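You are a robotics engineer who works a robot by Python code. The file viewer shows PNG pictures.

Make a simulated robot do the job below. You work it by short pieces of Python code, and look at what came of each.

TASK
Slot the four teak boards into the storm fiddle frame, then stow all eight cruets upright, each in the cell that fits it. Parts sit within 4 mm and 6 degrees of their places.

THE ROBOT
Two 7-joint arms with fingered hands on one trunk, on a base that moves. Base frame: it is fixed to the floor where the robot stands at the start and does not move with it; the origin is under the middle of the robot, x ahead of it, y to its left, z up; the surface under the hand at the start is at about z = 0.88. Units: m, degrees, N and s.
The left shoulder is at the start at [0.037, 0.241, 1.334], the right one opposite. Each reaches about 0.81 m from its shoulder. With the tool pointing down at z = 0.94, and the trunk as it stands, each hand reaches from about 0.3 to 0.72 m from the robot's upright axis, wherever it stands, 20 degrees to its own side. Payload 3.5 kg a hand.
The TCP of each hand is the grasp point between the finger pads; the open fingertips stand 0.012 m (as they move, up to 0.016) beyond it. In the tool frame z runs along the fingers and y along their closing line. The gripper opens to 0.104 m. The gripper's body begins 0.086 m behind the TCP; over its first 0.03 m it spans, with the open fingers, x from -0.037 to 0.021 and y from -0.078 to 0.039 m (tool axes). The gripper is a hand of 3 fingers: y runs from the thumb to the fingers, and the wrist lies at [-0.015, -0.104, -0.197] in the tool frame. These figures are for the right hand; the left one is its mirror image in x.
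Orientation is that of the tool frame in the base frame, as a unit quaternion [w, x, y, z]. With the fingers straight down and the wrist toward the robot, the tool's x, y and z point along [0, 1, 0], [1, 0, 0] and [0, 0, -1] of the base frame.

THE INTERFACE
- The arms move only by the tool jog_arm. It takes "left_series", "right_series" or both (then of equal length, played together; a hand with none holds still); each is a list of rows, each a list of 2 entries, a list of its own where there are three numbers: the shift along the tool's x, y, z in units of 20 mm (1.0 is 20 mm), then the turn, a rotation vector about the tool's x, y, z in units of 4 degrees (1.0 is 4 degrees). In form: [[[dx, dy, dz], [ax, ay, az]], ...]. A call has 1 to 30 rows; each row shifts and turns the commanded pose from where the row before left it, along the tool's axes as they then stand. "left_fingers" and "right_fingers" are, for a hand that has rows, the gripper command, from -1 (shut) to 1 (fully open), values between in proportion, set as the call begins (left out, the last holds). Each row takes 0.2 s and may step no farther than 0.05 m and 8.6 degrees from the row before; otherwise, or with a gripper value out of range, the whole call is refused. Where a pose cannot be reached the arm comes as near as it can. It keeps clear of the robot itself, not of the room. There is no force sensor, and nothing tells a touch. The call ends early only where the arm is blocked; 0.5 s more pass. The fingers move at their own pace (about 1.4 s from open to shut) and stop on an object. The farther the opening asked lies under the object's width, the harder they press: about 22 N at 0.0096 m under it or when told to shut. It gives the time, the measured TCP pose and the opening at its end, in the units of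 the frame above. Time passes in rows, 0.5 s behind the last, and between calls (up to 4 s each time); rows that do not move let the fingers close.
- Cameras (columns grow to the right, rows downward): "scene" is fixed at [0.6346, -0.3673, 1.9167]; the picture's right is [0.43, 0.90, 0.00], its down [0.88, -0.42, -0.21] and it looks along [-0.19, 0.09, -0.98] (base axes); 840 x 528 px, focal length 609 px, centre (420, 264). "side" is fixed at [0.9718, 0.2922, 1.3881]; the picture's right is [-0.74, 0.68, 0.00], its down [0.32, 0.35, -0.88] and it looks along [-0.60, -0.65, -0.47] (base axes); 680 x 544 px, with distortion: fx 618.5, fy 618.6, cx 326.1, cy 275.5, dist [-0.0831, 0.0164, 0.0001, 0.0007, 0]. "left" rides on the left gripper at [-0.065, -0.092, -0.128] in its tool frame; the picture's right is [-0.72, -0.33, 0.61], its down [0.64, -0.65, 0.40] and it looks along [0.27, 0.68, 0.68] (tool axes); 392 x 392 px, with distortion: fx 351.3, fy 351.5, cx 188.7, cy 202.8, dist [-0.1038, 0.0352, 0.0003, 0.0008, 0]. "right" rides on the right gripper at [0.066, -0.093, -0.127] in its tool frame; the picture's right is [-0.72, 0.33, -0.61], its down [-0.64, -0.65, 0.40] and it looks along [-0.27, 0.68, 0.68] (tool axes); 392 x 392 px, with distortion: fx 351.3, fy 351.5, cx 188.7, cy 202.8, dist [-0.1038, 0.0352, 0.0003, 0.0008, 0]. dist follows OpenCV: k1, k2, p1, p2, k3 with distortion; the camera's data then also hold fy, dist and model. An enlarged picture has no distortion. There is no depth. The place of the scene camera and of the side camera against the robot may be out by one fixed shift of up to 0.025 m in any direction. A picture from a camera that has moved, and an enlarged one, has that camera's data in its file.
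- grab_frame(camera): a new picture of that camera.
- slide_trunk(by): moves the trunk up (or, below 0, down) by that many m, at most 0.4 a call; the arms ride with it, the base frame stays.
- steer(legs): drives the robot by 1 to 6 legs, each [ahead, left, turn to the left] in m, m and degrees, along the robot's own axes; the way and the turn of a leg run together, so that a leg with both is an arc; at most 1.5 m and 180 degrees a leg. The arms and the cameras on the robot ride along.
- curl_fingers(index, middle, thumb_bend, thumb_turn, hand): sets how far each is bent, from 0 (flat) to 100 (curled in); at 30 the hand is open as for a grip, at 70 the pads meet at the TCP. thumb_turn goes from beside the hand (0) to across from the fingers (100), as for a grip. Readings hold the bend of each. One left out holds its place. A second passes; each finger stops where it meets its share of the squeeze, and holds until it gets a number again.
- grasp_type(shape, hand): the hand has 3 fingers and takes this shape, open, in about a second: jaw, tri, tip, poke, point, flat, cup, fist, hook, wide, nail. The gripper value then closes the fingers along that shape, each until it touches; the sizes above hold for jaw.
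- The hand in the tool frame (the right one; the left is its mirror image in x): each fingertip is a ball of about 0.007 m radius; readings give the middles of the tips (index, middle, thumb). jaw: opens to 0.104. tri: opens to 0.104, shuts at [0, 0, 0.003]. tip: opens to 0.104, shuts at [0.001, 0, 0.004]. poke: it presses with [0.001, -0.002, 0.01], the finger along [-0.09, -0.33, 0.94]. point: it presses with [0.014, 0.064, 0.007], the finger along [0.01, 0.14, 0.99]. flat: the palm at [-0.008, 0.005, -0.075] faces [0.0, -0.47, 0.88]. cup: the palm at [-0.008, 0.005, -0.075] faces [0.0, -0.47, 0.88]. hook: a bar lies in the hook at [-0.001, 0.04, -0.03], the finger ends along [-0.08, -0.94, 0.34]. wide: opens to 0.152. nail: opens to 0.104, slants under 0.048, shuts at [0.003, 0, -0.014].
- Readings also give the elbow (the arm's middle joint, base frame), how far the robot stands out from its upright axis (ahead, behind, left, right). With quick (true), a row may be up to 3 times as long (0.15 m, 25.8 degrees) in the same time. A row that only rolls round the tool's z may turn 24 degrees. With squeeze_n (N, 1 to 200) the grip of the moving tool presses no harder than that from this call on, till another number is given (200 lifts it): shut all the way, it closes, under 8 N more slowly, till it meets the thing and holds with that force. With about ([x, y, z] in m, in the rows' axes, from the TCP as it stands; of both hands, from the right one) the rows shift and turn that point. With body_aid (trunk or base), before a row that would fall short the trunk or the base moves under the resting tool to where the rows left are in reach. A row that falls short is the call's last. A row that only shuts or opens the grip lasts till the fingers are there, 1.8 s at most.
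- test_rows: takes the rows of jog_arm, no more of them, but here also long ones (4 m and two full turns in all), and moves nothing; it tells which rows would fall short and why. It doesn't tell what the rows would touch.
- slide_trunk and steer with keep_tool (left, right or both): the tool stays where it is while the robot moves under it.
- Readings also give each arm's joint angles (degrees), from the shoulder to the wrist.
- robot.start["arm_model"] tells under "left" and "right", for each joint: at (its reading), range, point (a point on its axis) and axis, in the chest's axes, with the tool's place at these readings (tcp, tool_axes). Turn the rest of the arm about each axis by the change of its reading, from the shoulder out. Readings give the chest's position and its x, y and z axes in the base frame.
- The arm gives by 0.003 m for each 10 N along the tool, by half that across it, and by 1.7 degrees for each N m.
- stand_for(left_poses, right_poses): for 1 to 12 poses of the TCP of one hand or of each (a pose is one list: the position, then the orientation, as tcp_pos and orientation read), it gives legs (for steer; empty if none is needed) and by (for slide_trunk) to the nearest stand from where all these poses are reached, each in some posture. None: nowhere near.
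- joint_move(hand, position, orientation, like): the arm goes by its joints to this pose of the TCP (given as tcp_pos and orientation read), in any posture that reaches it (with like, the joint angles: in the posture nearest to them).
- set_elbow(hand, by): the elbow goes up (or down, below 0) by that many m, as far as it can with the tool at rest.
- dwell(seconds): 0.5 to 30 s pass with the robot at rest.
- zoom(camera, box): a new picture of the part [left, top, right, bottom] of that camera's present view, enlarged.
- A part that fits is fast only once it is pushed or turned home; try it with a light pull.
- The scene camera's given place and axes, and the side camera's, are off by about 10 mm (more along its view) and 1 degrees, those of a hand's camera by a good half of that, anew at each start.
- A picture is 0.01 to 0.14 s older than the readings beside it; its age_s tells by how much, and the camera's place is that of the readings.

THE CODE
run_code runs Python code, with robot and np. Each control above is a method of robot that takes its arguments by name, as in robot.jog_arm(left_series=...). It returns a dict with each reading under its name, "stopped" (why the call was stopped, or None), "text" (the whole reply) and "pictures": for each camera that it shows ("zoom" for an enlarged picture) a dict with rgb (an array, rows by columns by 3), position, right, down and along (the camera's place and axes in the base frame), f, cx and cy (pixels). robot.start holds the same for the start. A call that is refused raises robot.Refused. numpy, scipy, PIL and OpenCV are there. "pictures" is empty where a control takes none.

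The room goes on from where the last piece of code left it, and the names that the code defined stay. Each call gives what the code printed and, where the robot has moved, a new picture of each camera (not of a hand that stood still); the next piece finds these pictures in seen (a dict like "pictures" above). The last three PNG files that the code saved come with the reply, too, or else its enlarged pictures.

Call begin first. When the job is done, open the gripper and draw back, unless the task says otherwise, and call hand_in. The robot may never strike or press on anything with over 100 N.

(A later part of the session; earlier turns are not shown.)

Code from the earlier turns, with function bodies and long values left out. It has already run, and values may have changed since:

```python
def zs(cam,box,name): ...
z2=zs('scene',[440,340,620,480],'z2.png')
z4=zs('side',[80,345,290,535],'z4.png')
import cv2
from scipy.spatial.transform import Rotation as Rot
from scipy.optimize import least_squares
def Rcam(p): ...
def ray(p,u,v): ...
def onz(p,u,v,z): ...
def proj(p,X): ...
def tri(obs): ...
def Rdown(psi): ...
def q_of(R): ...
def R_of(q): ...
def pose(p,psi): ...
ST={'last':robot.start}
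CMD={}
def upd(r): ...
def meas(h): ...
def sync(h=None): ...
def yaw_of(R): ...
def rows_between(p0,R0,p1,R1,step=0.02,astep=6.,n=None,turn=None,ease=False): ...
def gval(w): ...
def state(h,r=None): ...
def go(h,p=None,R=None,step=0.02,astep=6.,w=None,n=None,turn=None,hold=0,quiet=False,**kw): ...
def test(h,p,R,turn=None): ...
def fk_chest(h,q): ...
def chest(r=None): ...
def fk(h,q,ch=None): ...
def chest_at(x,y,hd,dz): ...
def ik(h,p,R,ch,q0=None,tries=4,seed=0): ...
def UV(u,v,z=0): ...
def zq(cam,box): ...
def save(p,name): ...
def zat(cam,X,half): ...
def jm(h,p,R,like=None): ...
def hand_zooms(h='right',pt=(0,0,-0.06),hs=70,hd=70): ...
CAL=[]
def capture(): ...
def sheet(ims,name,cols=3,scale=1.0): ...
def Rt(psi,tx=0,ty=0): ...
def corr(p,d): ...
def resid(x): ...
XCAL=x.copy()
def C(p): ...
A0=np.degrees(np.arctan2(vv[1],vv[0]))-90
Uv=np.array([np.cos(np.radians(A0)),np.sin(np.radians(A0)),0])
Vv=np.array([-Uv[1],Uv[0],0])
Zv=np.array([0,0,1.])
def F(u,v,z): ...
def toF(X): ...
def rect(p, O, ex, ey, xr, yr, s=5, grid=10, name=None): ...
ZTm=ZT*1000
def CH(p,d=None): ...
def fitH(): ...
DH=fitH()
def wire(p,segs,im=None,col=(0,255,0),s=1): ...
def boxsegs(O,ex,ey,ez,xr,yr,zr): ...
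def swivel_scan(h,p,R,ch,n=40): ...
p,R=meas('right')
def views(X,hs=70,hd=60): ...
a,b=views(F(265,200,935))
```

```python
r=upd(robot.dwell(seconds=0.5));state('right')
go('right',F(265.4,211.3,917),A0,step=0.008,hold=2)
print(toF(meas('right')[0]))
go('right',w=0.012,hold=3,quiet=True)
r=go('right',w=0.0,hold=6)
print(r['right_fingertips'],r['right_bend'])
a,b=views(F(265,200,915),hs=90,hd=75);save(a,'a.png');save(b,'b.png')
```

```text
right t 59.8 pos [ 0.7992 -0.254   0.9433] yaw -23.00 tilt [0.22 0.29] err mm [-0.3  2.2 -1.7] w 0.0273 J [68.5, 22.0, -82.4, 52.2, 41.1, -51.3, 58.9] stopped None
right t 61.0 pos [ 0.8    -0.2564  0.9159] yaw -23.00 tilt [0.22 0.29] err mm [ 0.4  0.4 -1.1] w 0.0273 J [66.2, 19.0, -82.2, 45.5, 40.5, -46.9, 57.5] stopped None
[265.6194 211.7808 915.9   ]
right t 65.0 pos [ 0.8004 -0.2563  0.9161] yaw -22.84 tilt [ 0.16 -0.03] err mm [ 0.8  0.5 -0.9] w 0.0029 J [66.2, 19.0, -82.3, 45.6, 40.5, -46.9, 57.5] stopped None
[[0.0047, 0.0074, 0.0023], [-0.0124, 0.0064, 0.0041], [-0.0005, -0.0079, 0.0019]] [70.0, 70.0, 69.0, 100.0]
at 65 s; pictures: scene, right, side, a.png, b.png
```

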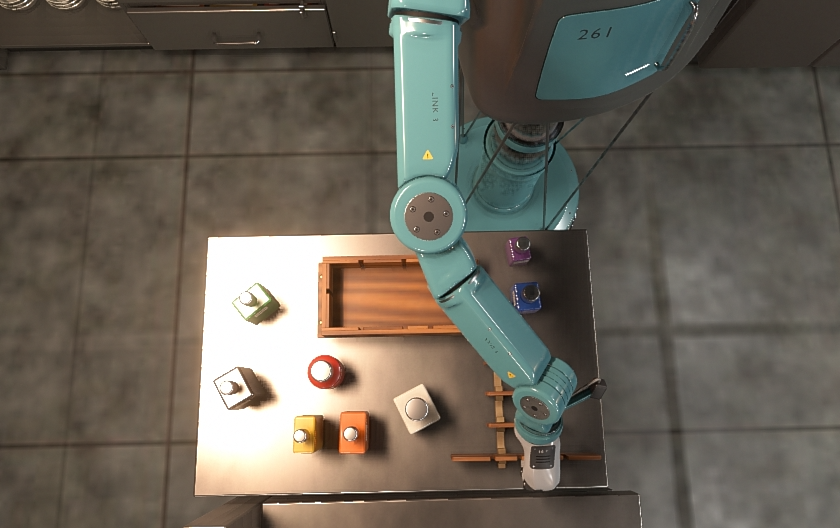

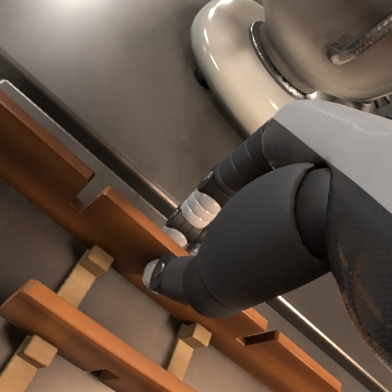

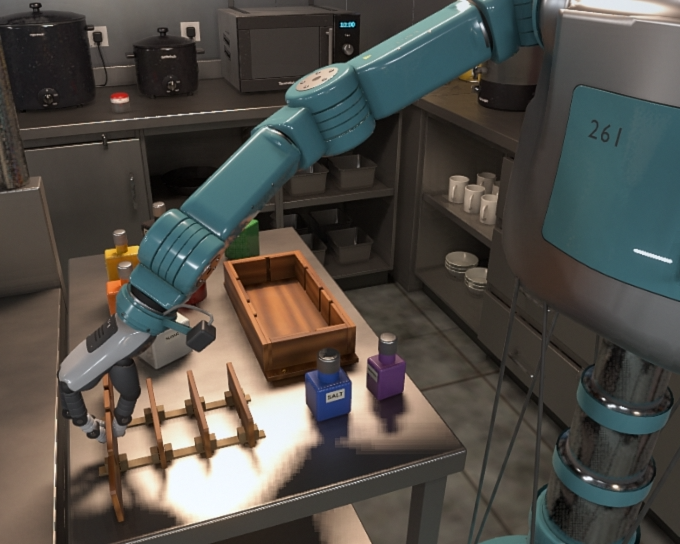

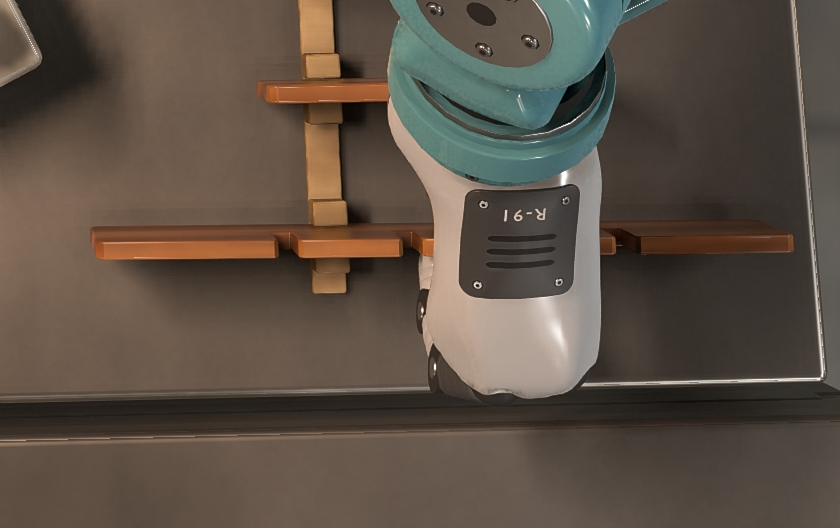

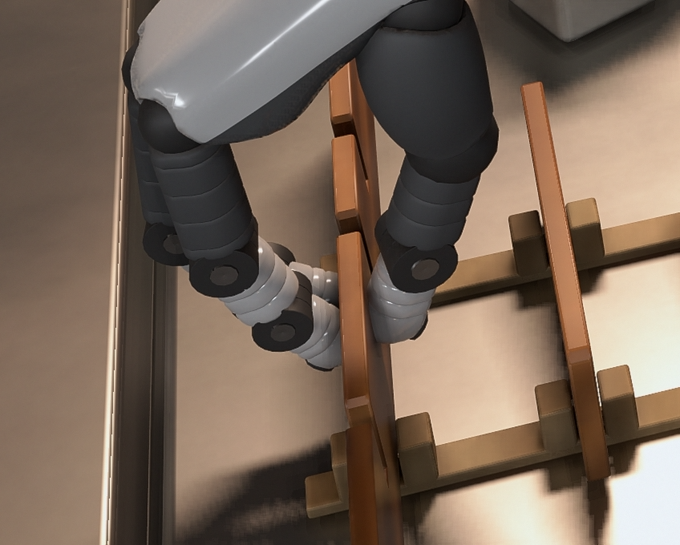

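```python
go('right',F(265.4,211.3,940),A0,step=0.005,quiet=True)
r=go('right',F(262,211.3,995),A0,step=0.012,hold=2)
print(r['right_fingertips'],r['right_bend'])
def hz(box=(0,100,292,392)): return CH(zq('right',box))
a,b=views(F(262,200,983),hs=100,hd=110);c=hz()
sg=boxsegs(F(262-0.3,199.8,904+78),Uv,Vv,Zv,(-3,3),(-117.8,117.8),(-21.5,21.5))
save(wire(a,sg),'a.png');save(wire(b,sg,s=1.5),'b.png');save(wire(c,sg,s=2),'c.png')
```

```text
right t 68.0 pos [ 0.7953 -0.2541  0.993 ] yaw -23.00 tilt [0.1  0.06] err mm [-1.2  1.3 -2. ] w 0.0029 J [72.6, 26.5, -81.7, 61.8, 43.0, -58.5, 59.6] stopped None
[[0.0035, 0.0069, 0.003], [-0.0124, 0.0064, 0.0041], [-0.0005, -0.0079, 0.0019]] [70.0, 70.0, 69.0, 100.0]
at 68 s; pictures: scene, right, side, a.png, b.png, c.png
```

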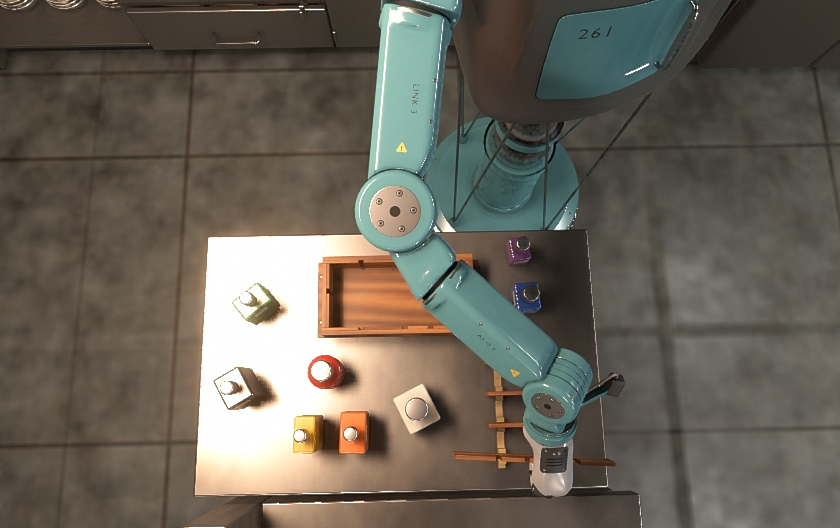

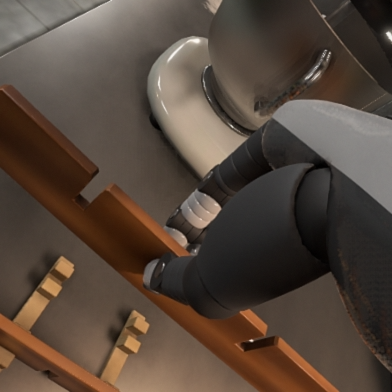

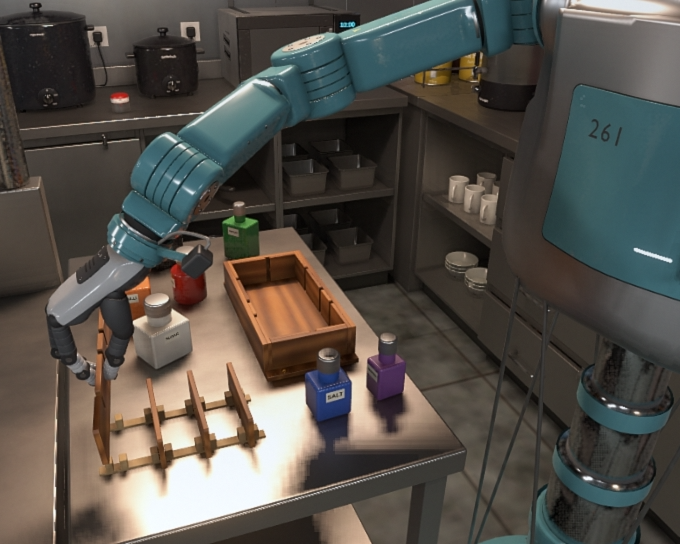

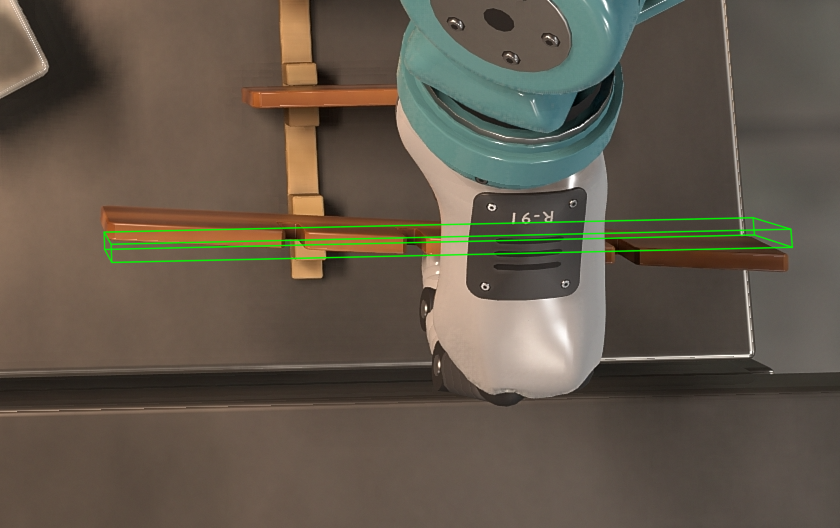

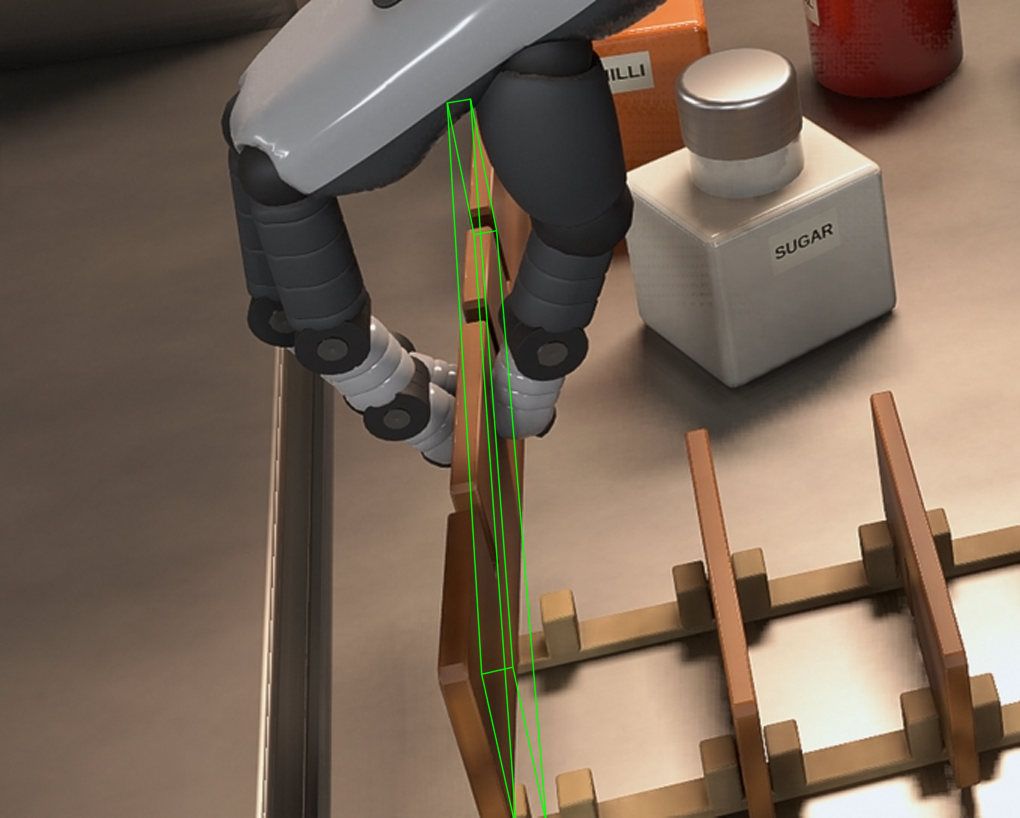

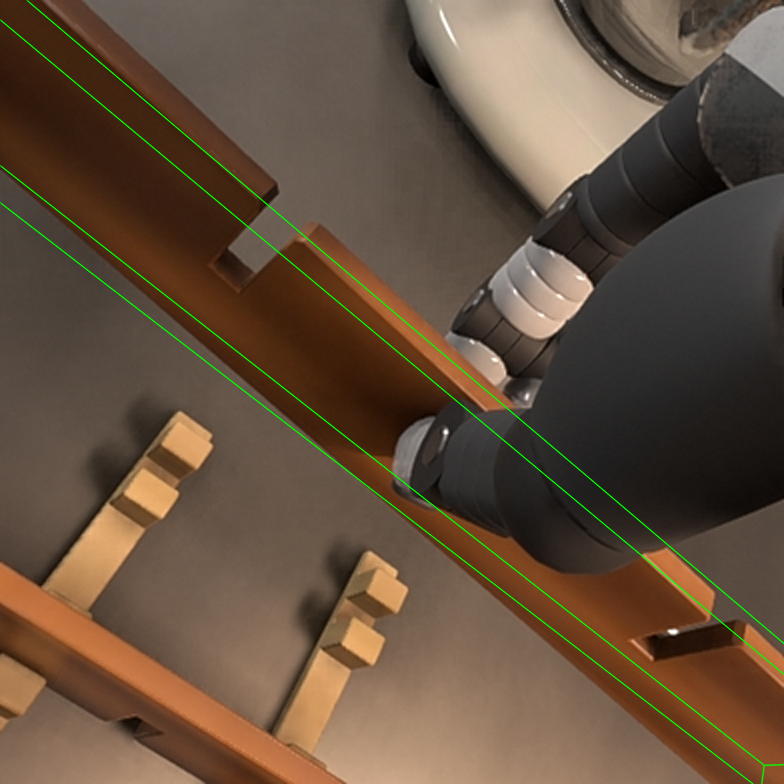

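```python
from scipy.ndimage import map_coordinates
def board_edges(L,notches,top,T=6.,H=42.6,nw=7.2,ch=2.6):
    # returns list of (A,B,n1,n2) in mm, board frame x thick,y long,z up
    E=[];X=np.array([1.,0,0]);Y=np.array([0,1.,0]);Z=np.array([0,0,1.])
    def spans(ns):
        b=[-L/2+ch]
        for n in sorted(ns): b+=[n-nw/2-2,n+nw/2+2]
        b+=[L/2-ch]; return [(b[i],b[i+1]) for i in range(0,len(b),2)]
    for sx in (-1,1):
        for sz in (-1,1):
            for y0,y1 in spans(notches if (sz>0)==top else []):
                E.append((np.array([sx*T/2,y0,sz*H/2]),np.array([sx*T/2,y1,sz*H/2]),sx*X,sz*Z))
        for sy in (-1,1):
            E.append((np.array([sx*T/2,sy*L/2,-H/2+ch]),np.array([sx*T/2,sy*L/2,H/2-ch]),sx*X,sy*Y))
            for n in notches:
                s=1 if top else -1
                E.append((np.array([sx*T/2,n-sy*nw/2,s*4]),np.array([sx*T/2,n-sy*nw/2,s*(H/2-3)]),sx*X,sy*Y))
    for sy in (-1,1):
        E.append((np.array([-2,sy*L/2,H/2-ch+0.3]),np.array([2,sy*L/2,H/2-ch+0.3]),sy*Y,Z))
    return E
LONG=board_edges(235.6,[-53,-11,61],True)
def woodness(im):
    f=im.astype(np.float32);return (f[...,0]-f[...,2])/(f.sum(-1)+12)
def fit_edges(pics,E,c,Rb,ranges=(4,2.5,1.2,0.7),ds=2.5,prior=(5,5),thr=0.3,sil_only=True,inside=None,bev=0.15):
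    pre=[(cv2.GaussianBlur(woodness(p['rgb']),(0,0),0.8),cv2.GaussianBlur(np.log(p['rgb'].astype(np.float32).mean(2)+8),(0,0),0.8)) for p in pics]
    c0,R0=c.copy(),Rb.copy()
    for rg in ranges:
        M=[]
        for k,p in enumerate(pics):
            Wd,Ig=pre[k];Hh,Ww=Wd.shape
            for A,B,n1,n2 in E:
                n=max(2,int(np.linalg.norm(B-A)/ds));P=A+(np.arange(n)[:,None]+.5)/n*(B-A)
                Pw=c+P@Rb.T/1000;d=p['position']-Pw.mean(0);dist=np.linalg.norm(d);d/=dist
                a1,a2=d@Rb@n1,d@Rb@n2
                if a1*a2>0: continue
                P=P-(n1+n2)*bev*min(1,2*abs(a1*a2)/(a1*a1+a2*a2+1e-9)*1.5);Pw=c+P@Rb.T/1000
                uv=proj(p,Pw);t=proj(p,Pw+Rb@(B-A)/np.linalg.norm(B-A)*1e-3)-uv
                if np.linalg.norm(t[0])<0.15*p['f']/dist/1000: continue
                t/=np.linalg.norm(t,axis=1)[:,None];nn=np.c_[-t[:,1],t[:,0]]
                ou=proj(p,Pw+Rb@(n1+n2)*1e-3)-uv;nn*=np.sign((nn*ou).sum(1))[:,None]
                pm=p['f']/dist/1000;K=max(2.0,rg*pm);s=np.arange(-K-3,K+3.01,0.5)
                for j in range(n):
                    q=uv[j]+s[:,None]*nn[j]-0.5
                    if q.min()<1 or q[:,0].max()>Ww-2 or q[:,1].max()>Hh-2: continue
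                    w=map_coordinates(Wd,[q[:,1],q[:,0]],order=1);g=map_coordinates(Ig,[q[:,1],q[:,0]],order=1)
                    gw=np.maximum(0,-(w[4:]-w[:-4]));gi=np.abs(g[4:]-g[:-4]);sc=(gw*3+gi)[4:-4];i=int(np.argmax(sc))
                    if sc[i]<0.12 or i==0 or i==len(sc)-1 or w[max(0,i+6-5)]<thr: continue
                    den=sc[i-1]-2*sc[i]+sc[i+1];off=s[i+6]+(0.25*(sc[i-1]-sc[i+1])/den if den<0 else 0)
                    M.append((k,P[j],uv[j]+off*nn[j],nn[j],pm))
        ks=np.array([m[0] for m in M]);Ps=np.array([m[1] for m in M]);Q=np.array([m[2] for m in M]);N=np.array([m[3] for m in M]);PM=np.array([m[4] for m in M])
        def f(x):
            R2=Rot.from_rotvec(np.radians(x[3:6])).as_matrix()@Rb;Pw=c+x[:3]/1000+Ps@R2.T/1000;r=np.zeros(len(M))
            for k,p in enumerate(pics):
                m=ks==k
                if m.any():
                    sh=x[6:9]/1000 if p.get('hand') else 0
                    r[m]=((proj(p,Pw[m]+sh)-Q[m])*N[m]).sum(1)/PM[m]
            return np.r_[r,0.05*((c-c0)*1000+x[:3])/prior[0],0.05*np.degrees(Rot.from_matrix(R2@R0.T).as_rotvec())/prior[1],x[6:9]*0.1]
        o=least_squares(f,np.zeros(9),loss='cauchy',f_scale=max(0.15,rg/6))
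        c=c+o.x[:3]/1000;Rb=Rot.from_rotvec(np.radians(o.x[3:6])).as_matrix()@Rb
    r=o.fun[:len(M)];good=np.abs(r)<0.35
    print('fit pts',[(int((good&(ks==k)).sum()),int((ks==k).sum())) for k in range(len(pics))],'rms %.2f'%r[good].std(),'handshift',o.x[6:9].round(2))
    FITDBG[:]=[ks,Q,good,o.x[6:9]/1000]
    return c,Rb
FITDBG=[]
RF=np.stack([Uv,Vv,Zv],1)
def show_fit(pics,E,c,Rb,names=('a.png','b.png','c.png'),scales=(1,1.3,2)):
    ks,Q,good,sh=FITDBG
    for k,p in enumerate(pics):
        cc=c+(sh if p.get('hand') else 0);s=scales[k]
        im=wire(p,[(cc+Rb@A/1000,cc+Rb@B/1000) for A,B,n1,n2 in E if max((p['position']-cc)@Rb@n1,(p['position']-cc)@Rb@n2)>0],s=s)
        for q,g in zip(Q[ks==k],good[ks==k]): cv2.circle(im,(int(q[0]*s),int(q[1]*s)),1,(0,128,255) if g else (255,0,255),-1)
        save(im,names[k])
def rep(c,Rb,ref=0):
    e=np.degrees(Rot.from_matrix(RF.T@Rb@Rot.from_euler('z',-ref,degrees=True).as_matrix()).as_rotvec())
    print('centre',toF(c).round(2),'rot about u,v,z',e.round(2)); return e
def hz(box=(0,80,312,392)):
    p=CH(zq('right',box));p['hand']=True;return p
c3=hz();pics=[a,b,c3]
Rb=RF@Rot.from_euler('zy',[-3.6,5],degrees=True).as_matrix()
cb,Rb=fit_edges(pics,LONG,F(261,199.8,982),Rb);rep(cb,Rb);show_fit(pics,LONG,cb,Rb)
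```

```text
fit pts [(82, 87), (41, 41), (110, 111)] rms 0.09 handshift [-1.56 -0.13  1.27]
centre [261.01 198.32 983.99] rot about u,v,z [-0.94  2.93 -3.98]
at 68 s; pictures: a.png, b.png, c.png
```

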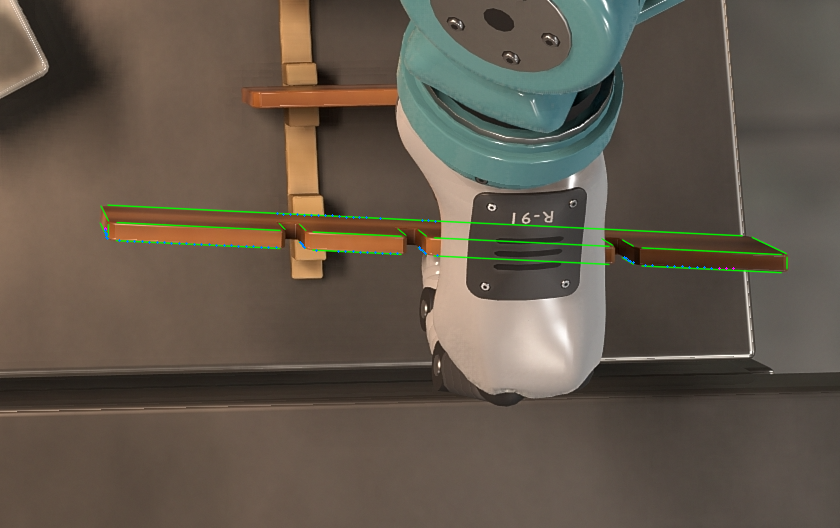

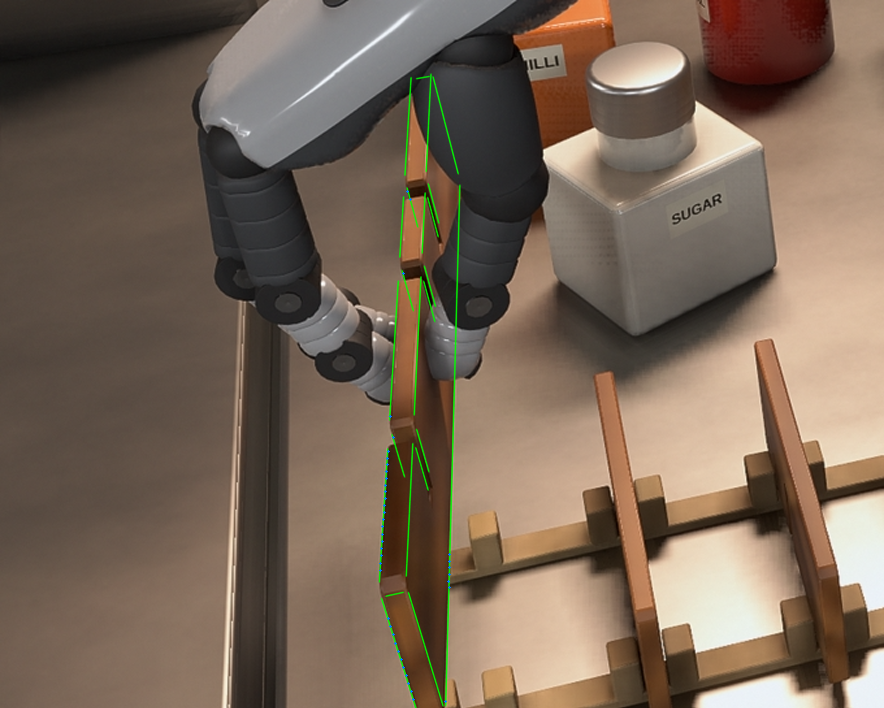

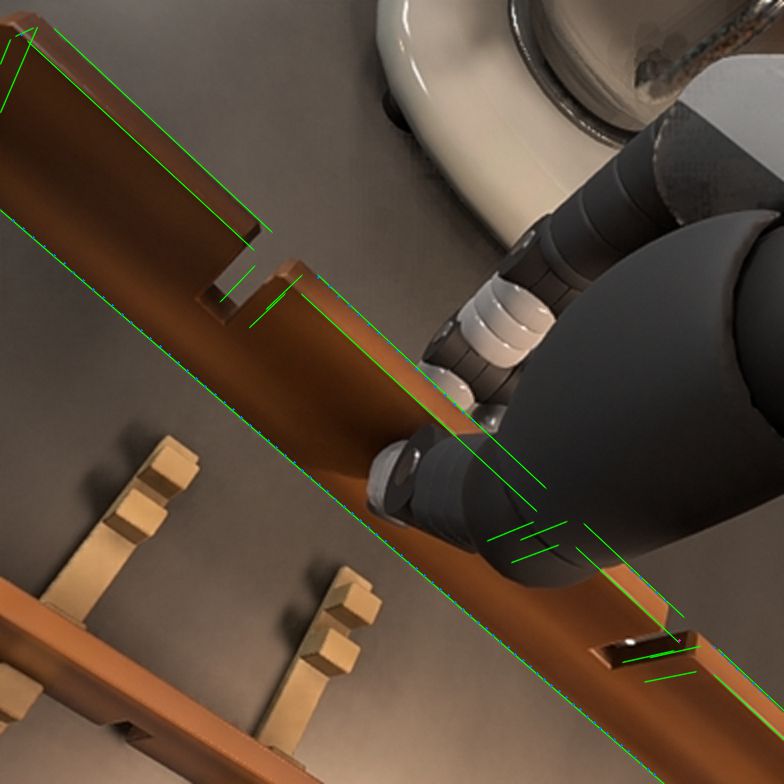

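```python
_pre={}
def prep(p):
    k=id(p['rgb'])
    if k not in _pre:
        if len(_pre)>60:_pre.clear()
        _pre[k]=(cv2.GaussianBlur(woodness(p['rgb']),(0,0),0.8),cv2.GaussianBlur(np.log(p['rgb'].astype(np.float32).mean(2)+8),(0,0),0.8),p['rgb'])
    return _pre[k][:2]
def match(p,E,c,Rb,rg,ds=2.5,thr=0.2,bev=0.15):
    Wd,Ig=prep(p);Hh,Ww=Wd.shape;M=[]
    for A,B,n1,n2 in E:
        n=max(3,int(np.linalg.norm(B-A)/ds))
        if np.linalg.norm(B-A)<45: n=max(n,int(np.linalg.norm(B-A)/1.2))
        P=A+(np.arange(n)[:,None]+.5)/n*(B-A)
        Pw=c+P@Rb.T/1000;d=p['position']-Pw.mean(0);dist=np.linalg.norm(d);d/=dist
        a1,a2=d@Rb@n1,d@Rb@n2
        if a1*a2>0 or ((Pw-p['position'])@p['along']).min()<0.03: continue
        P=P-(n1+n2)*bev*min(1,3*abs(a1*a2)/(a1*a1+a2*a2+1e-9));Pw=c+P@Rb.T/1000
        uv=proj(p,Pw);t=proj(p,Pw+Rb@(B-A)/np.linalg.norm(B-A)*1e-3)-uv;pm=p['f']/dist/1000
        if np.linalg.norm(t[0])<0.1*pm: continue
        t/=np.linalg.norm(t,axis=1)[:,None];nn=np.c_[-t[:,1],t[:,0]]
        ou=proj(p,Pw+Rb@(n1+n2)*1e-3)-uv;nn*=np.sign((nn*ou).sum(1))[:,None]
        K=max(2.0,rg*pm);s=np.arange(-K-3,K+3.01,0.5)
        for j in range(n):
            q=uv[j]+s[:,None]*nn[j]-0.5
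            if q.min()<1 or q[:,0].max()>Ww-2 or q[:,1].max()>Hh-2: continue
            w=map_coordinates(Wd,[q[:,1],q[:,0]],order=1);g=map_coordinates(Ig,[q[:,1],q[:,0]],order=1)
            gw=np.maximum(0,-(w[4:]-w[:-4]));gi=np.abs(g[4:]-g[:-4]);sc=(gw*3+gi)[4:-4];i=int(np.argmax(sc))
            if sc[i]<0.12 or i==0 or i==len(sc)-1 or w[max(0,i+1)]<thr: continue
            den=sc[i-1]-2*sc[i]+sc[i+1];off=s[i+6]+(0.25*(sc[i-1]-sc[i+1])/den if den<0 else 0)
            M.append((P[j],uv[j]+off*nn[j],nn[j],pm))
    if not M: return None
    return tuple(np.array([m[i] for m in M]) for i in range(4))
def eres(p,M,c,Rb): return ((proj(p,c+M[0]@Rb.T/1000)-M[1])*M[2]).sum(1)/M[3]
def fit_edges(pics,E,c,Rb,ranges=(4,2.5,1.2,0.7),prior=(5,5),hs=0.5,quiet=False,**kw):
    c0,R0=c.copy(),Rb.copy();sh=np.zeros(3)
    for rg in ranges:
        Ms=[match(p,E,c+(sh if p.get('hand') else 0),Rb,rg,**kw) for p in pics]
        def f(x):
            R2=Rot.from_rotvec(np.radians(x[3:6])).as_matrix()@Rb
            r=[eres(p,M,c+x[:3]/1000+(x[6:9]/1000 if p.get('hand') else 0),R2) for p,M in zip(pics,Ms) if M is not None]
            return np.r_[np.concatenate(r),0.05*((c-c0)*1000+x[:3])/prior[0],0.05*np.degrees(Rot.from_matrix(R2@R0.T).as_rotvec())/prior[1],x[6:9]*0.1/hs]
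        o=least_squares(f,np.r_[np.zeros(6),sh*1000],loss='cauchy',f_scale=max(0.15,rg/6))
        c=c+o.x[:3]/1000;Rb=Rot.from_rotvec(np.radians(o.x[3:6])).as_matrix()@Rb;sh=o.x[6:9]/1000
    ks=np.concatenate([np.full(len(M[0]),k) for k,M in enumerate(Ms) if M is not None]);Q=np.concatenate([M[1] for M in Ms if M is not None])
    r=o.fun[:len(ks)];good=np.abs(r)<0.35
    if not quiet: print('fit pts',[(int((good&(ks==k)).sum()),int((ks==k).sum())) for k in range(len(pics))],'rms %.2f'%r[good].std(),'handshift',(sh*1000).round(2))
    FITDBG[:]=[ks,Q,good,sh]
    return c,Rb
cb,Rb=fit_edges([a,b],LONG,cb,Rb);rep(cb,Rb)
SH=[board_edges(115.6,[s],False) for s in (7,-7,7)]
rackpose=[]
for E,u in zip(SH+[LONG],(115.1,165.1,215.1,265.1)):
    cc,RR=fit_edges([C(z2),C(z4)],E,F(u,199.8,904),RF,ranges=(1.5,1,0.7));rep(cc,RR);rackpose.append((cc,RR))
X_,Y_,Z_=np.eye(3)
FRM=[(np.array([s*65.85,-124,0.]),np.array([s*65.85,124,0.]),s*X_,Z_) for s in (-1,1)]+[(np.array([-64,s*125.9,0.]),np.array([64,s*125.9,0.]),s*Y_,Z_) for s in (-1,1)]
raw=zq('right',(0,80,312,392))
jobs=[(raw,[(LONG,cb,Rb)],None)]
for i in (0,1,2,3,4,5,6,7,9,10):
    for k in ('hz','hz2'):
        jobs.append((CAL[i][k],[(FRM,F(0,0,ZTm),RF)]+[(E,F(u,199.8,904),RF) for E,u in zip(SH+[LONG],(115.1,165.1,215.1,265.1))],i))
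def adj(p,d,e):
    q=CH(p,d);q['position']=q['position']+e;return q
xx=np.r_[DH*1000,np.zeros(3*12)]
dp=XCAL[24:].reshape(-1,6)[:,:3]*1000
for rg in (5,3,1.5,1.0):
    e=lambda x,i: (x[6:].reshape(-1,3)[11 if i is None else i]+(0 if i is None else dp[i]))/1000
    Ms=[[match(adj(p,xx[:6]/1000,e(xx,i)),E,c,R,rg if i is None else min(rg,2),ds=5,thr=0.25,bev=0.15 if E is not FRM else 0) for E,c,R in l] for p,l,i in jobs]
    def f(x):
        r=[]
        for (p,l,i),ms in zip(jobs,Ms):
            q=adj(p,x[:6]/1000,e(x,i))
            r+=[eres(q,M,c,R)*(2 if i is None else 1) for (E,c,R),M in zip(l,ms) if M is not None]
        return np.r_[np.concatenate(r),np.tile(x[6:],6)*0.4]
    o=least_squares(f,xx,loss='cauchy',f_scale=max(0.25,rg/4));xx=o.x
    print(rg,xx[:3],np.degrees(xx[3:6]/1000),np.median(np.abs(o.fun)),len(o.fun))
print(xx[6:].reshape(-1,3).round(2))
DH=xx[:6]/1000
c3=hz();pics=[a,b,c3];cb,Rb=fit_edges(pics,LONG,cb,Rb,ranges=(2,1.2,0.7));rep(cb,Rb);show_fit(pics,LONG,cb,Rb)
```

```text
fit pts [(208, 219), (187, 192)] rms 0.12 handshift [0. 0. 0.]
centre [261.14 198.58 983.06] rot about u,v,z [-0.19  2.86 -3.89]
fit pts [(154, 165), (95, 106)] rms 0.12 handshift [0. 0. 0.]
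centre [115.21 200.11 904.2 ] rot about u,v,z [-0.68 -0.22  0.04]
fit pts [(171, 177), (124, 137)] rms 0.12 handshift [0. 0. 0.]
centre [165.26 200.63 903.93] rot about u,v,z [ 0.68 -0.2  -0.02]
fit pts [(119, 151), (137, 151)] rms 0.15 handshift [0. 0. 0.]
centre [215.24 200.3  904.88] rot about u,v,z [-0.04  0.24 -0.07]
fit pts [(260, 292), (224, 260)] rms 0.15 handshift [0. 0. 0.]
centre [265.38 200.37 903.29] rot about u,v,z [0.21 0.2  0.06]
5 [7.9669 6.9362 0.0758] [ 0.2695  0.0344 -0.2291] 0.20849218023365845 4068
3 [8.0716 7.1114 0.0211] [ 0.2873  0.0212 -0.1753] 0.2091692721084155 4228
1.5 [ 8.1026  7.3248 -0.0614] [ 0.3232  0.0219 -0.1617] 0.19398034500536074 4173
1.0 [ 8.1478  7.463  -0.0903] [ 0.3504  0.0288 -0.1488] 0.1785385005776321 4175
[[-1.13 -1.04 -0.64]
 [-0.81 -0.64  0.32]
 [-0.09 -0.55 -0.33]
 [-0.78  0.07 -1.77]
 [-1.56  0.13  0.3 ]
 [-0.44 -0.01  0.67]
 [-0.79 -0.01 -0.52]
 [ 0.26  1.36 -1.71]
 [ 0.    0.    0.  ]
 [ 0.29 -0.88  0.74]
 [ 0.55 -0.3  -0.97]
 [ 0.28 -1.54  0.94]]
fit pts [(209, 219), (188, 193), (167, 178)] rms 0.11 handshift [-0.87  1.83  0.07]
centre [261.13 198.56 983.1 ] rot about u,v,z [-0.23  2.86 -3.89]
at 68 s; pictures: a.png, b.png, c.png
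```

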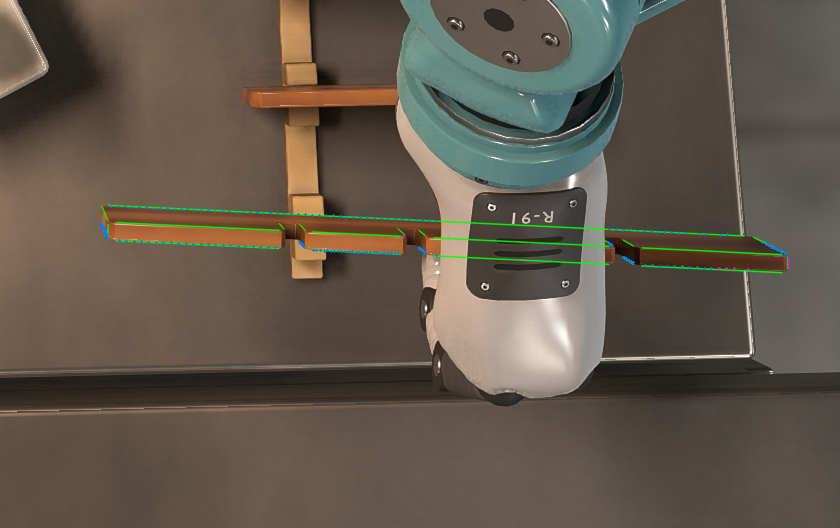

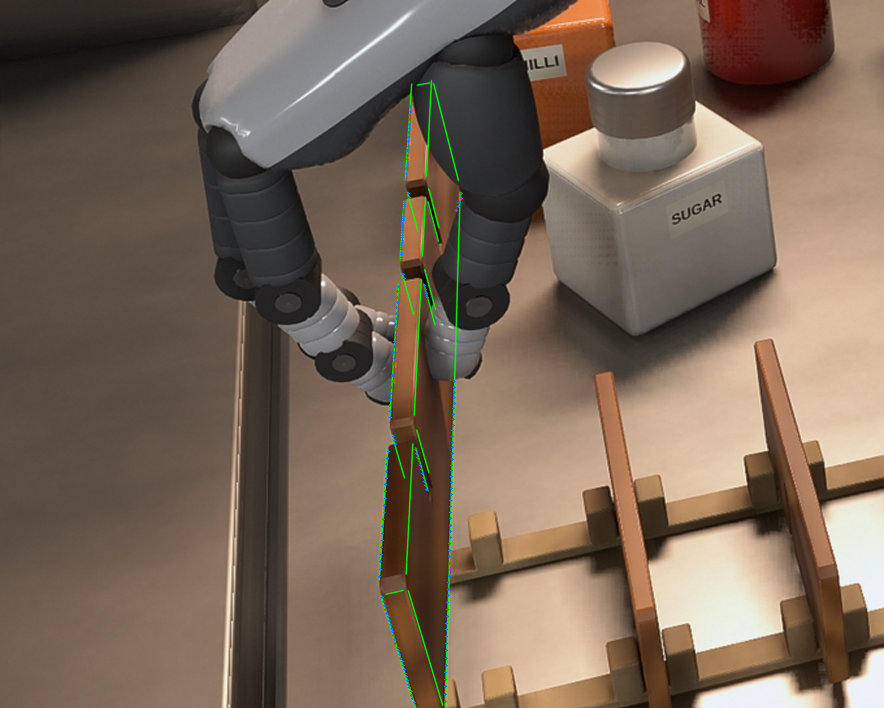

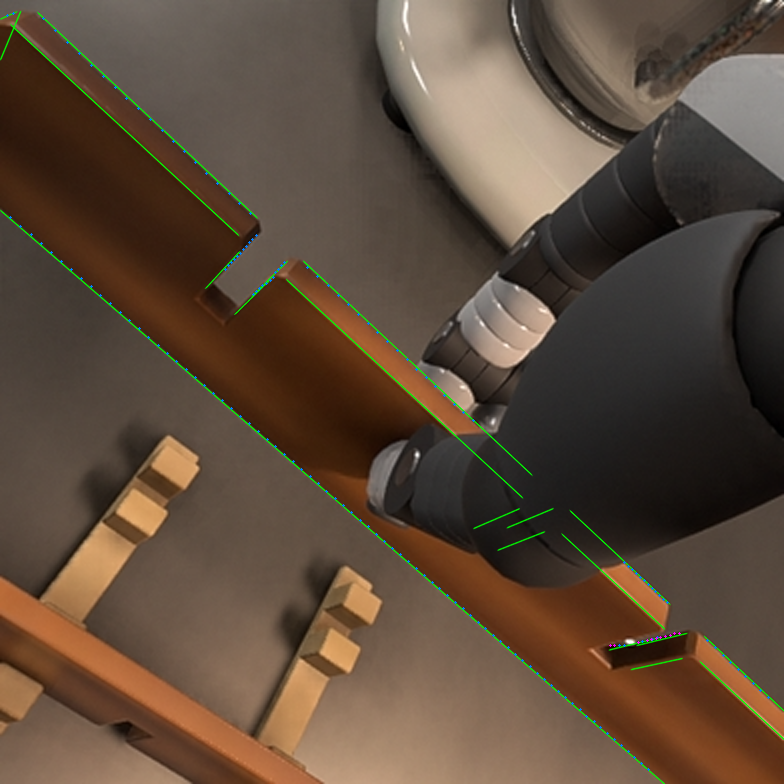

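```python
HELD={}
def set_held(h,c,Rb):
    p,R=CMD[h];HELD[h]=(R.T@(c-p),R.T@Rb)
def tool_for(h,c,Rb):
    t,Rr=HELD[h];R=Rb@Rr.T;return c-R@t,R
def held_pose(h):
    p,R=CMD[h];t,Rr=HELD[h];return p+R@t,R@Rr
def Rz(a): return Rot.from_euler('z',a,degrees=True).as_matrix()
set_held('right',cb,Rb);print(HELD)
go('right',F(240,205,1055),A0,step=0.015,quiet=True)
go('right',F(60,40,1060),A0+20,step=0.02)
go('right',F(-6.9,-12,1055),A0+170,turn=[0,0,-np.radians(150)],astep=5)
p,R=tool_for('right',F(-6.9,0,990),RF@Rz(180))
test('right',p,R)
go('right',p,R,step=0.012,astep=3,hold=2)
a,b=views(F(-6.9,0,985),hs=100,hd=100);c3=hz();pics=[a,b,c3]
cb,Rb=fit_edges(pics,LONG,*held_pose('right'),ranges=(3,2,1.2,0.7));rep(cb,Rb,180);show_fit(pics,LONG,cb,Rb)
```

```text
{'right': (array([-0.0127, -0.0009,  0.0119]), array([[-0.0679,  0.9977,  0.0023],
       [ 0.9965,  0.0677,  0.0499],
       [ 0.0497,  0.0057, -0.9988]]))}
right t 72.5 pos [ 0.5444 -0.3351  1.0603] yaw -3.32 tilt [ 0.08 -0.08] err mm [ 0.7 -0.7  0.3] w 0.0025 J [67.6, 84.0, -80.9, 126.0, 51.3, -50.6, 48.3] stopped None
right t 78.9 pos [ 0.4624 -0.3549  1.0529] yaw 147.13 tilt [0.1  0.05] err mm [ 0.6  1.3 -2.1] w 0.002 J [73.8, 65.8, -81.2, 92.2, 110.4, -106.1, -128.8] stopped None
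every row is in reach
right fingertips at the last pose, as now bent (base frame): [[0.453, -0.363, 0.998], [0.458, -0.344, 0.997], [0.47, -0.358, 0.998]]
right t 80.4 pos [ 0.4618 -0.3571  1.0009] yaw 160.94 tilt [0.78 2.66] err mm [-0.3 -0.  -1.1] w 0.0008 J [71.0, 59.2, -86.5, 86.2, 103.5, -106.5, -142.6] stopped None
fit pts [(107, 117), (195, 202), (160, 164)] rms 0.11 handshift [ 1.    0.71 -0.63]
centre [ -5.11   0.78 988.6 ] rot about u,v,z [ 1.17 -2.99 -1.26]
at 80 s; pictures: scene, right, side, a.png, b.png, c.png
```

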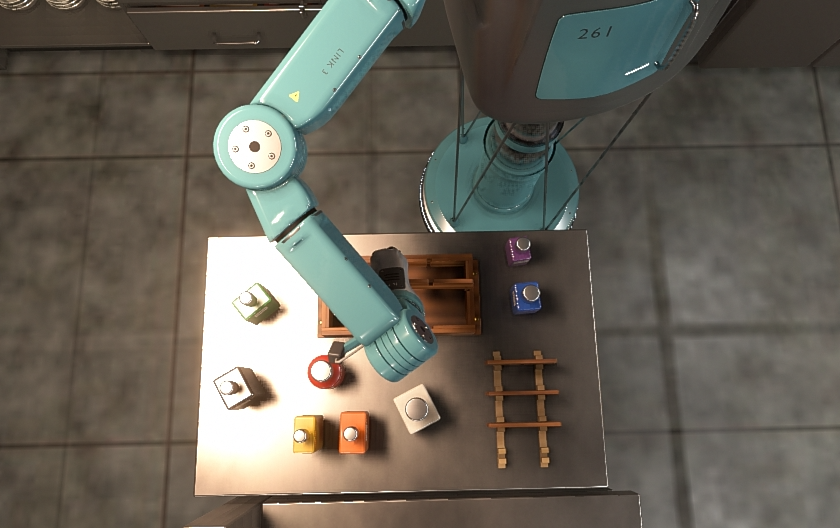

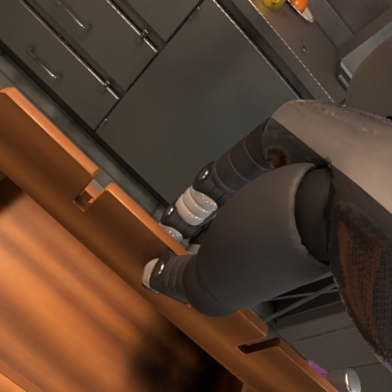

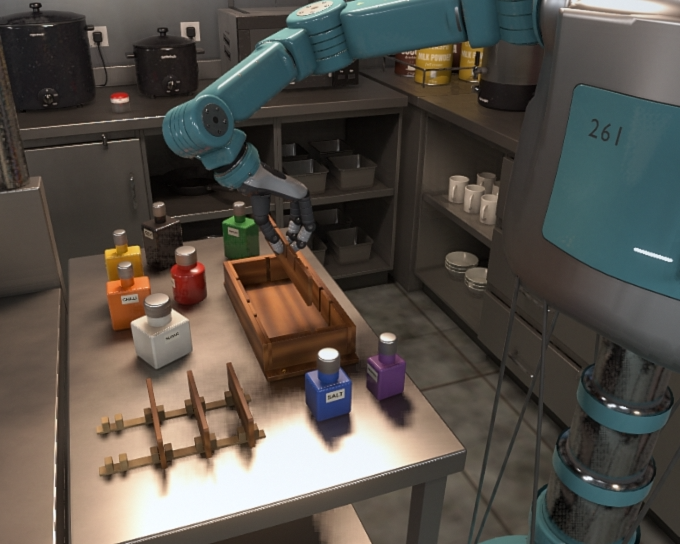

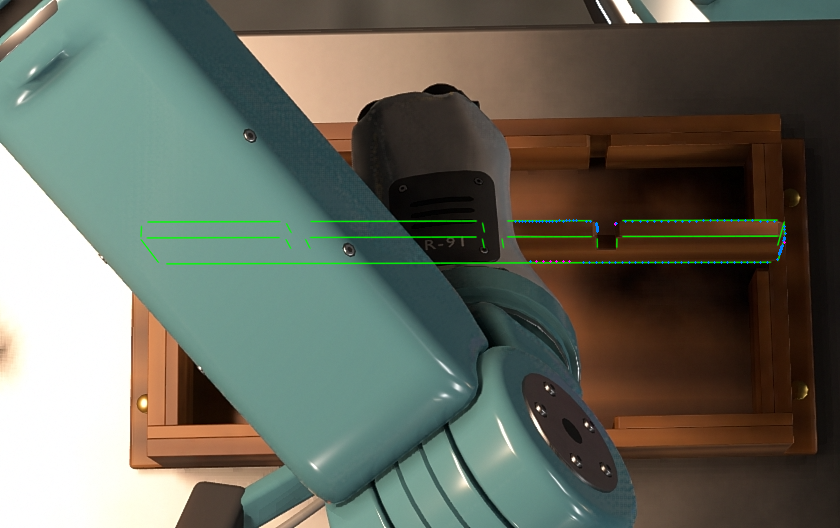

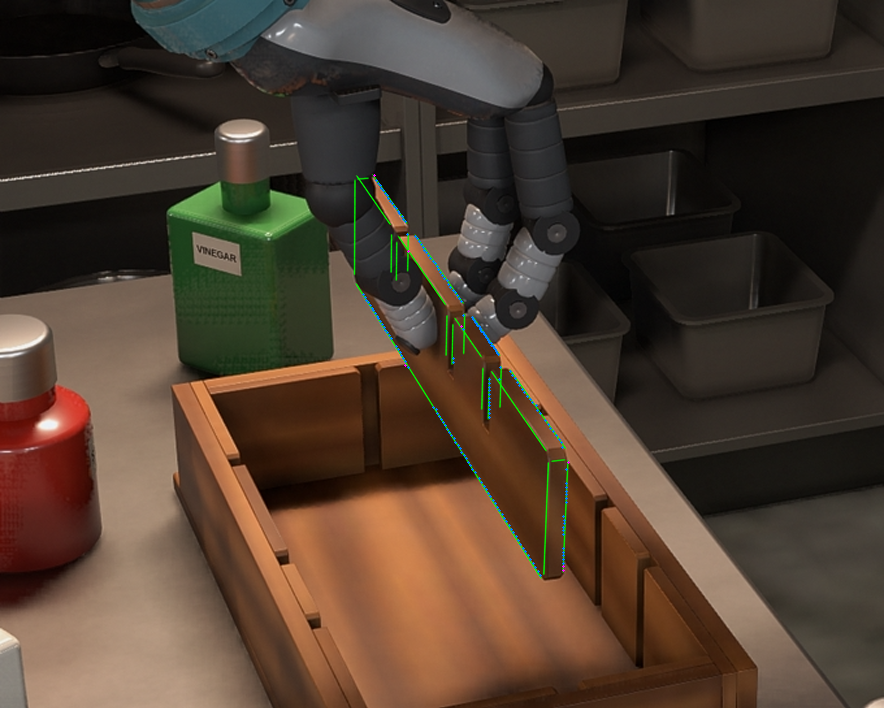

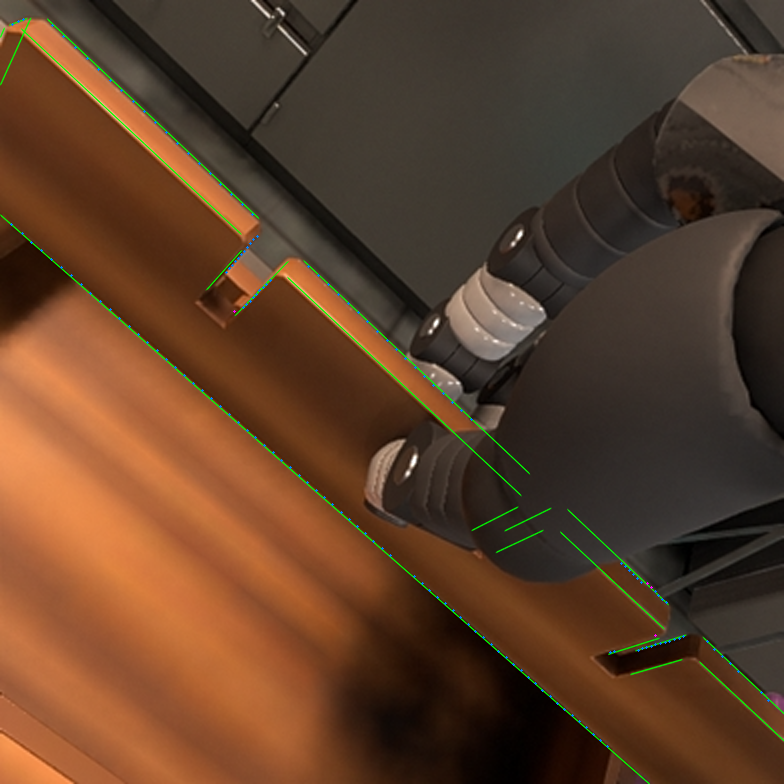

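```python
print(ST['last']['right_fingertips'],ST['last']['right_bend'])
def measure_board(h,E,ref,hs=100,hd=100,ranges=(2.5,1.5,1.0,0.7),show=True,usehand=True):
    c,R=held_pose(h);a,b=views(c,hs=hs,hd=hd);pics=[a,b]+([hz()] if usehand else [])
    cb,Rb=fit_edges(pics,E,c,R,ranges=ranges);e=rep(cb,Rb,ref)
    if show: show_fit(pics,E,cb,Rb)
    set_held(h,cb,Rb);print('   tips',ST['last'][h+'_fingertips'],ST['last'][h+'_grip_width']);return cb,Rb,e
def put(h,u,v,z,ref,step=0.008,astep=2,hold=2,**kw):
    p,R=tool_for(h,F(u,v,z),RF@Rz(ref));return go(h,p,R,step=step,astep=astep,hold=hold,**kw)
set_held('right',cb,Rb)
put('right',-6.9,0,958,180)
cb,Rb,e=measure_board('right',LONG,180,show=False)
put('right',-6.9,0,954,180)
cb,Rb,e=measure_board('right',LONG,180)
```

```text
[[0.0062, 0.0076, 0.004], [-0.012, 0.0074, 0.0036], [0.0002, -0.0082, 0.002]] [70.0, 70.0, 69.0, 100.0]
right t 81.7 pos [ 0.4619 -0.3568  0.9683] yaw 162.18 tilt [0.52 5.91] err mm [ 0.8  0.4 -3.4] w 0.0017 J [68.1, 54.7, -88.0, 79.8, 101.5, -106.4, -146.0] stopped None
fit pts [(59, 62), (58, 111), (67, 91)] rms 0.17 handshift [ 3.42 -2.11  9.8 ]
centre [ -9.21  -1.24 953.37] rot about u,v,z [ 2.12  2.26 -2.39]
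   tips [[0.0047, 0.0073, 0.0032], [-0.0114, 0.0061, 0.0032], [0.0011, -0.0076, 0.0025]] 0.0017
right t 82.6 pos [ 0.4636 -0.3559  0.9705] yaw 164.43 tilt [-2.16  4.55] err mm [-0.2  0.3 -2.3] w 0.0017 J [68.7, 54.7, -88.4, 82.6, 99.0, -106.1, -144.2] stopped None
fit pts [(145, 150), (170, 184), (86, 100)] rms 0.12 handshift [12.17 -3.25 13.36]
centre [ -4.99   0.33 957.36] rot about u,v,z [-5.04  4.26 -0.17]
   tips [[0.0022, 0.0064, 0.003], [-0.0099, 0.0062, 0.0032], [0.0011, -0.008, 0.0034]] 0.0017
at 83 s; pictures: scene, right, side, a.png, b.png, c.png
```

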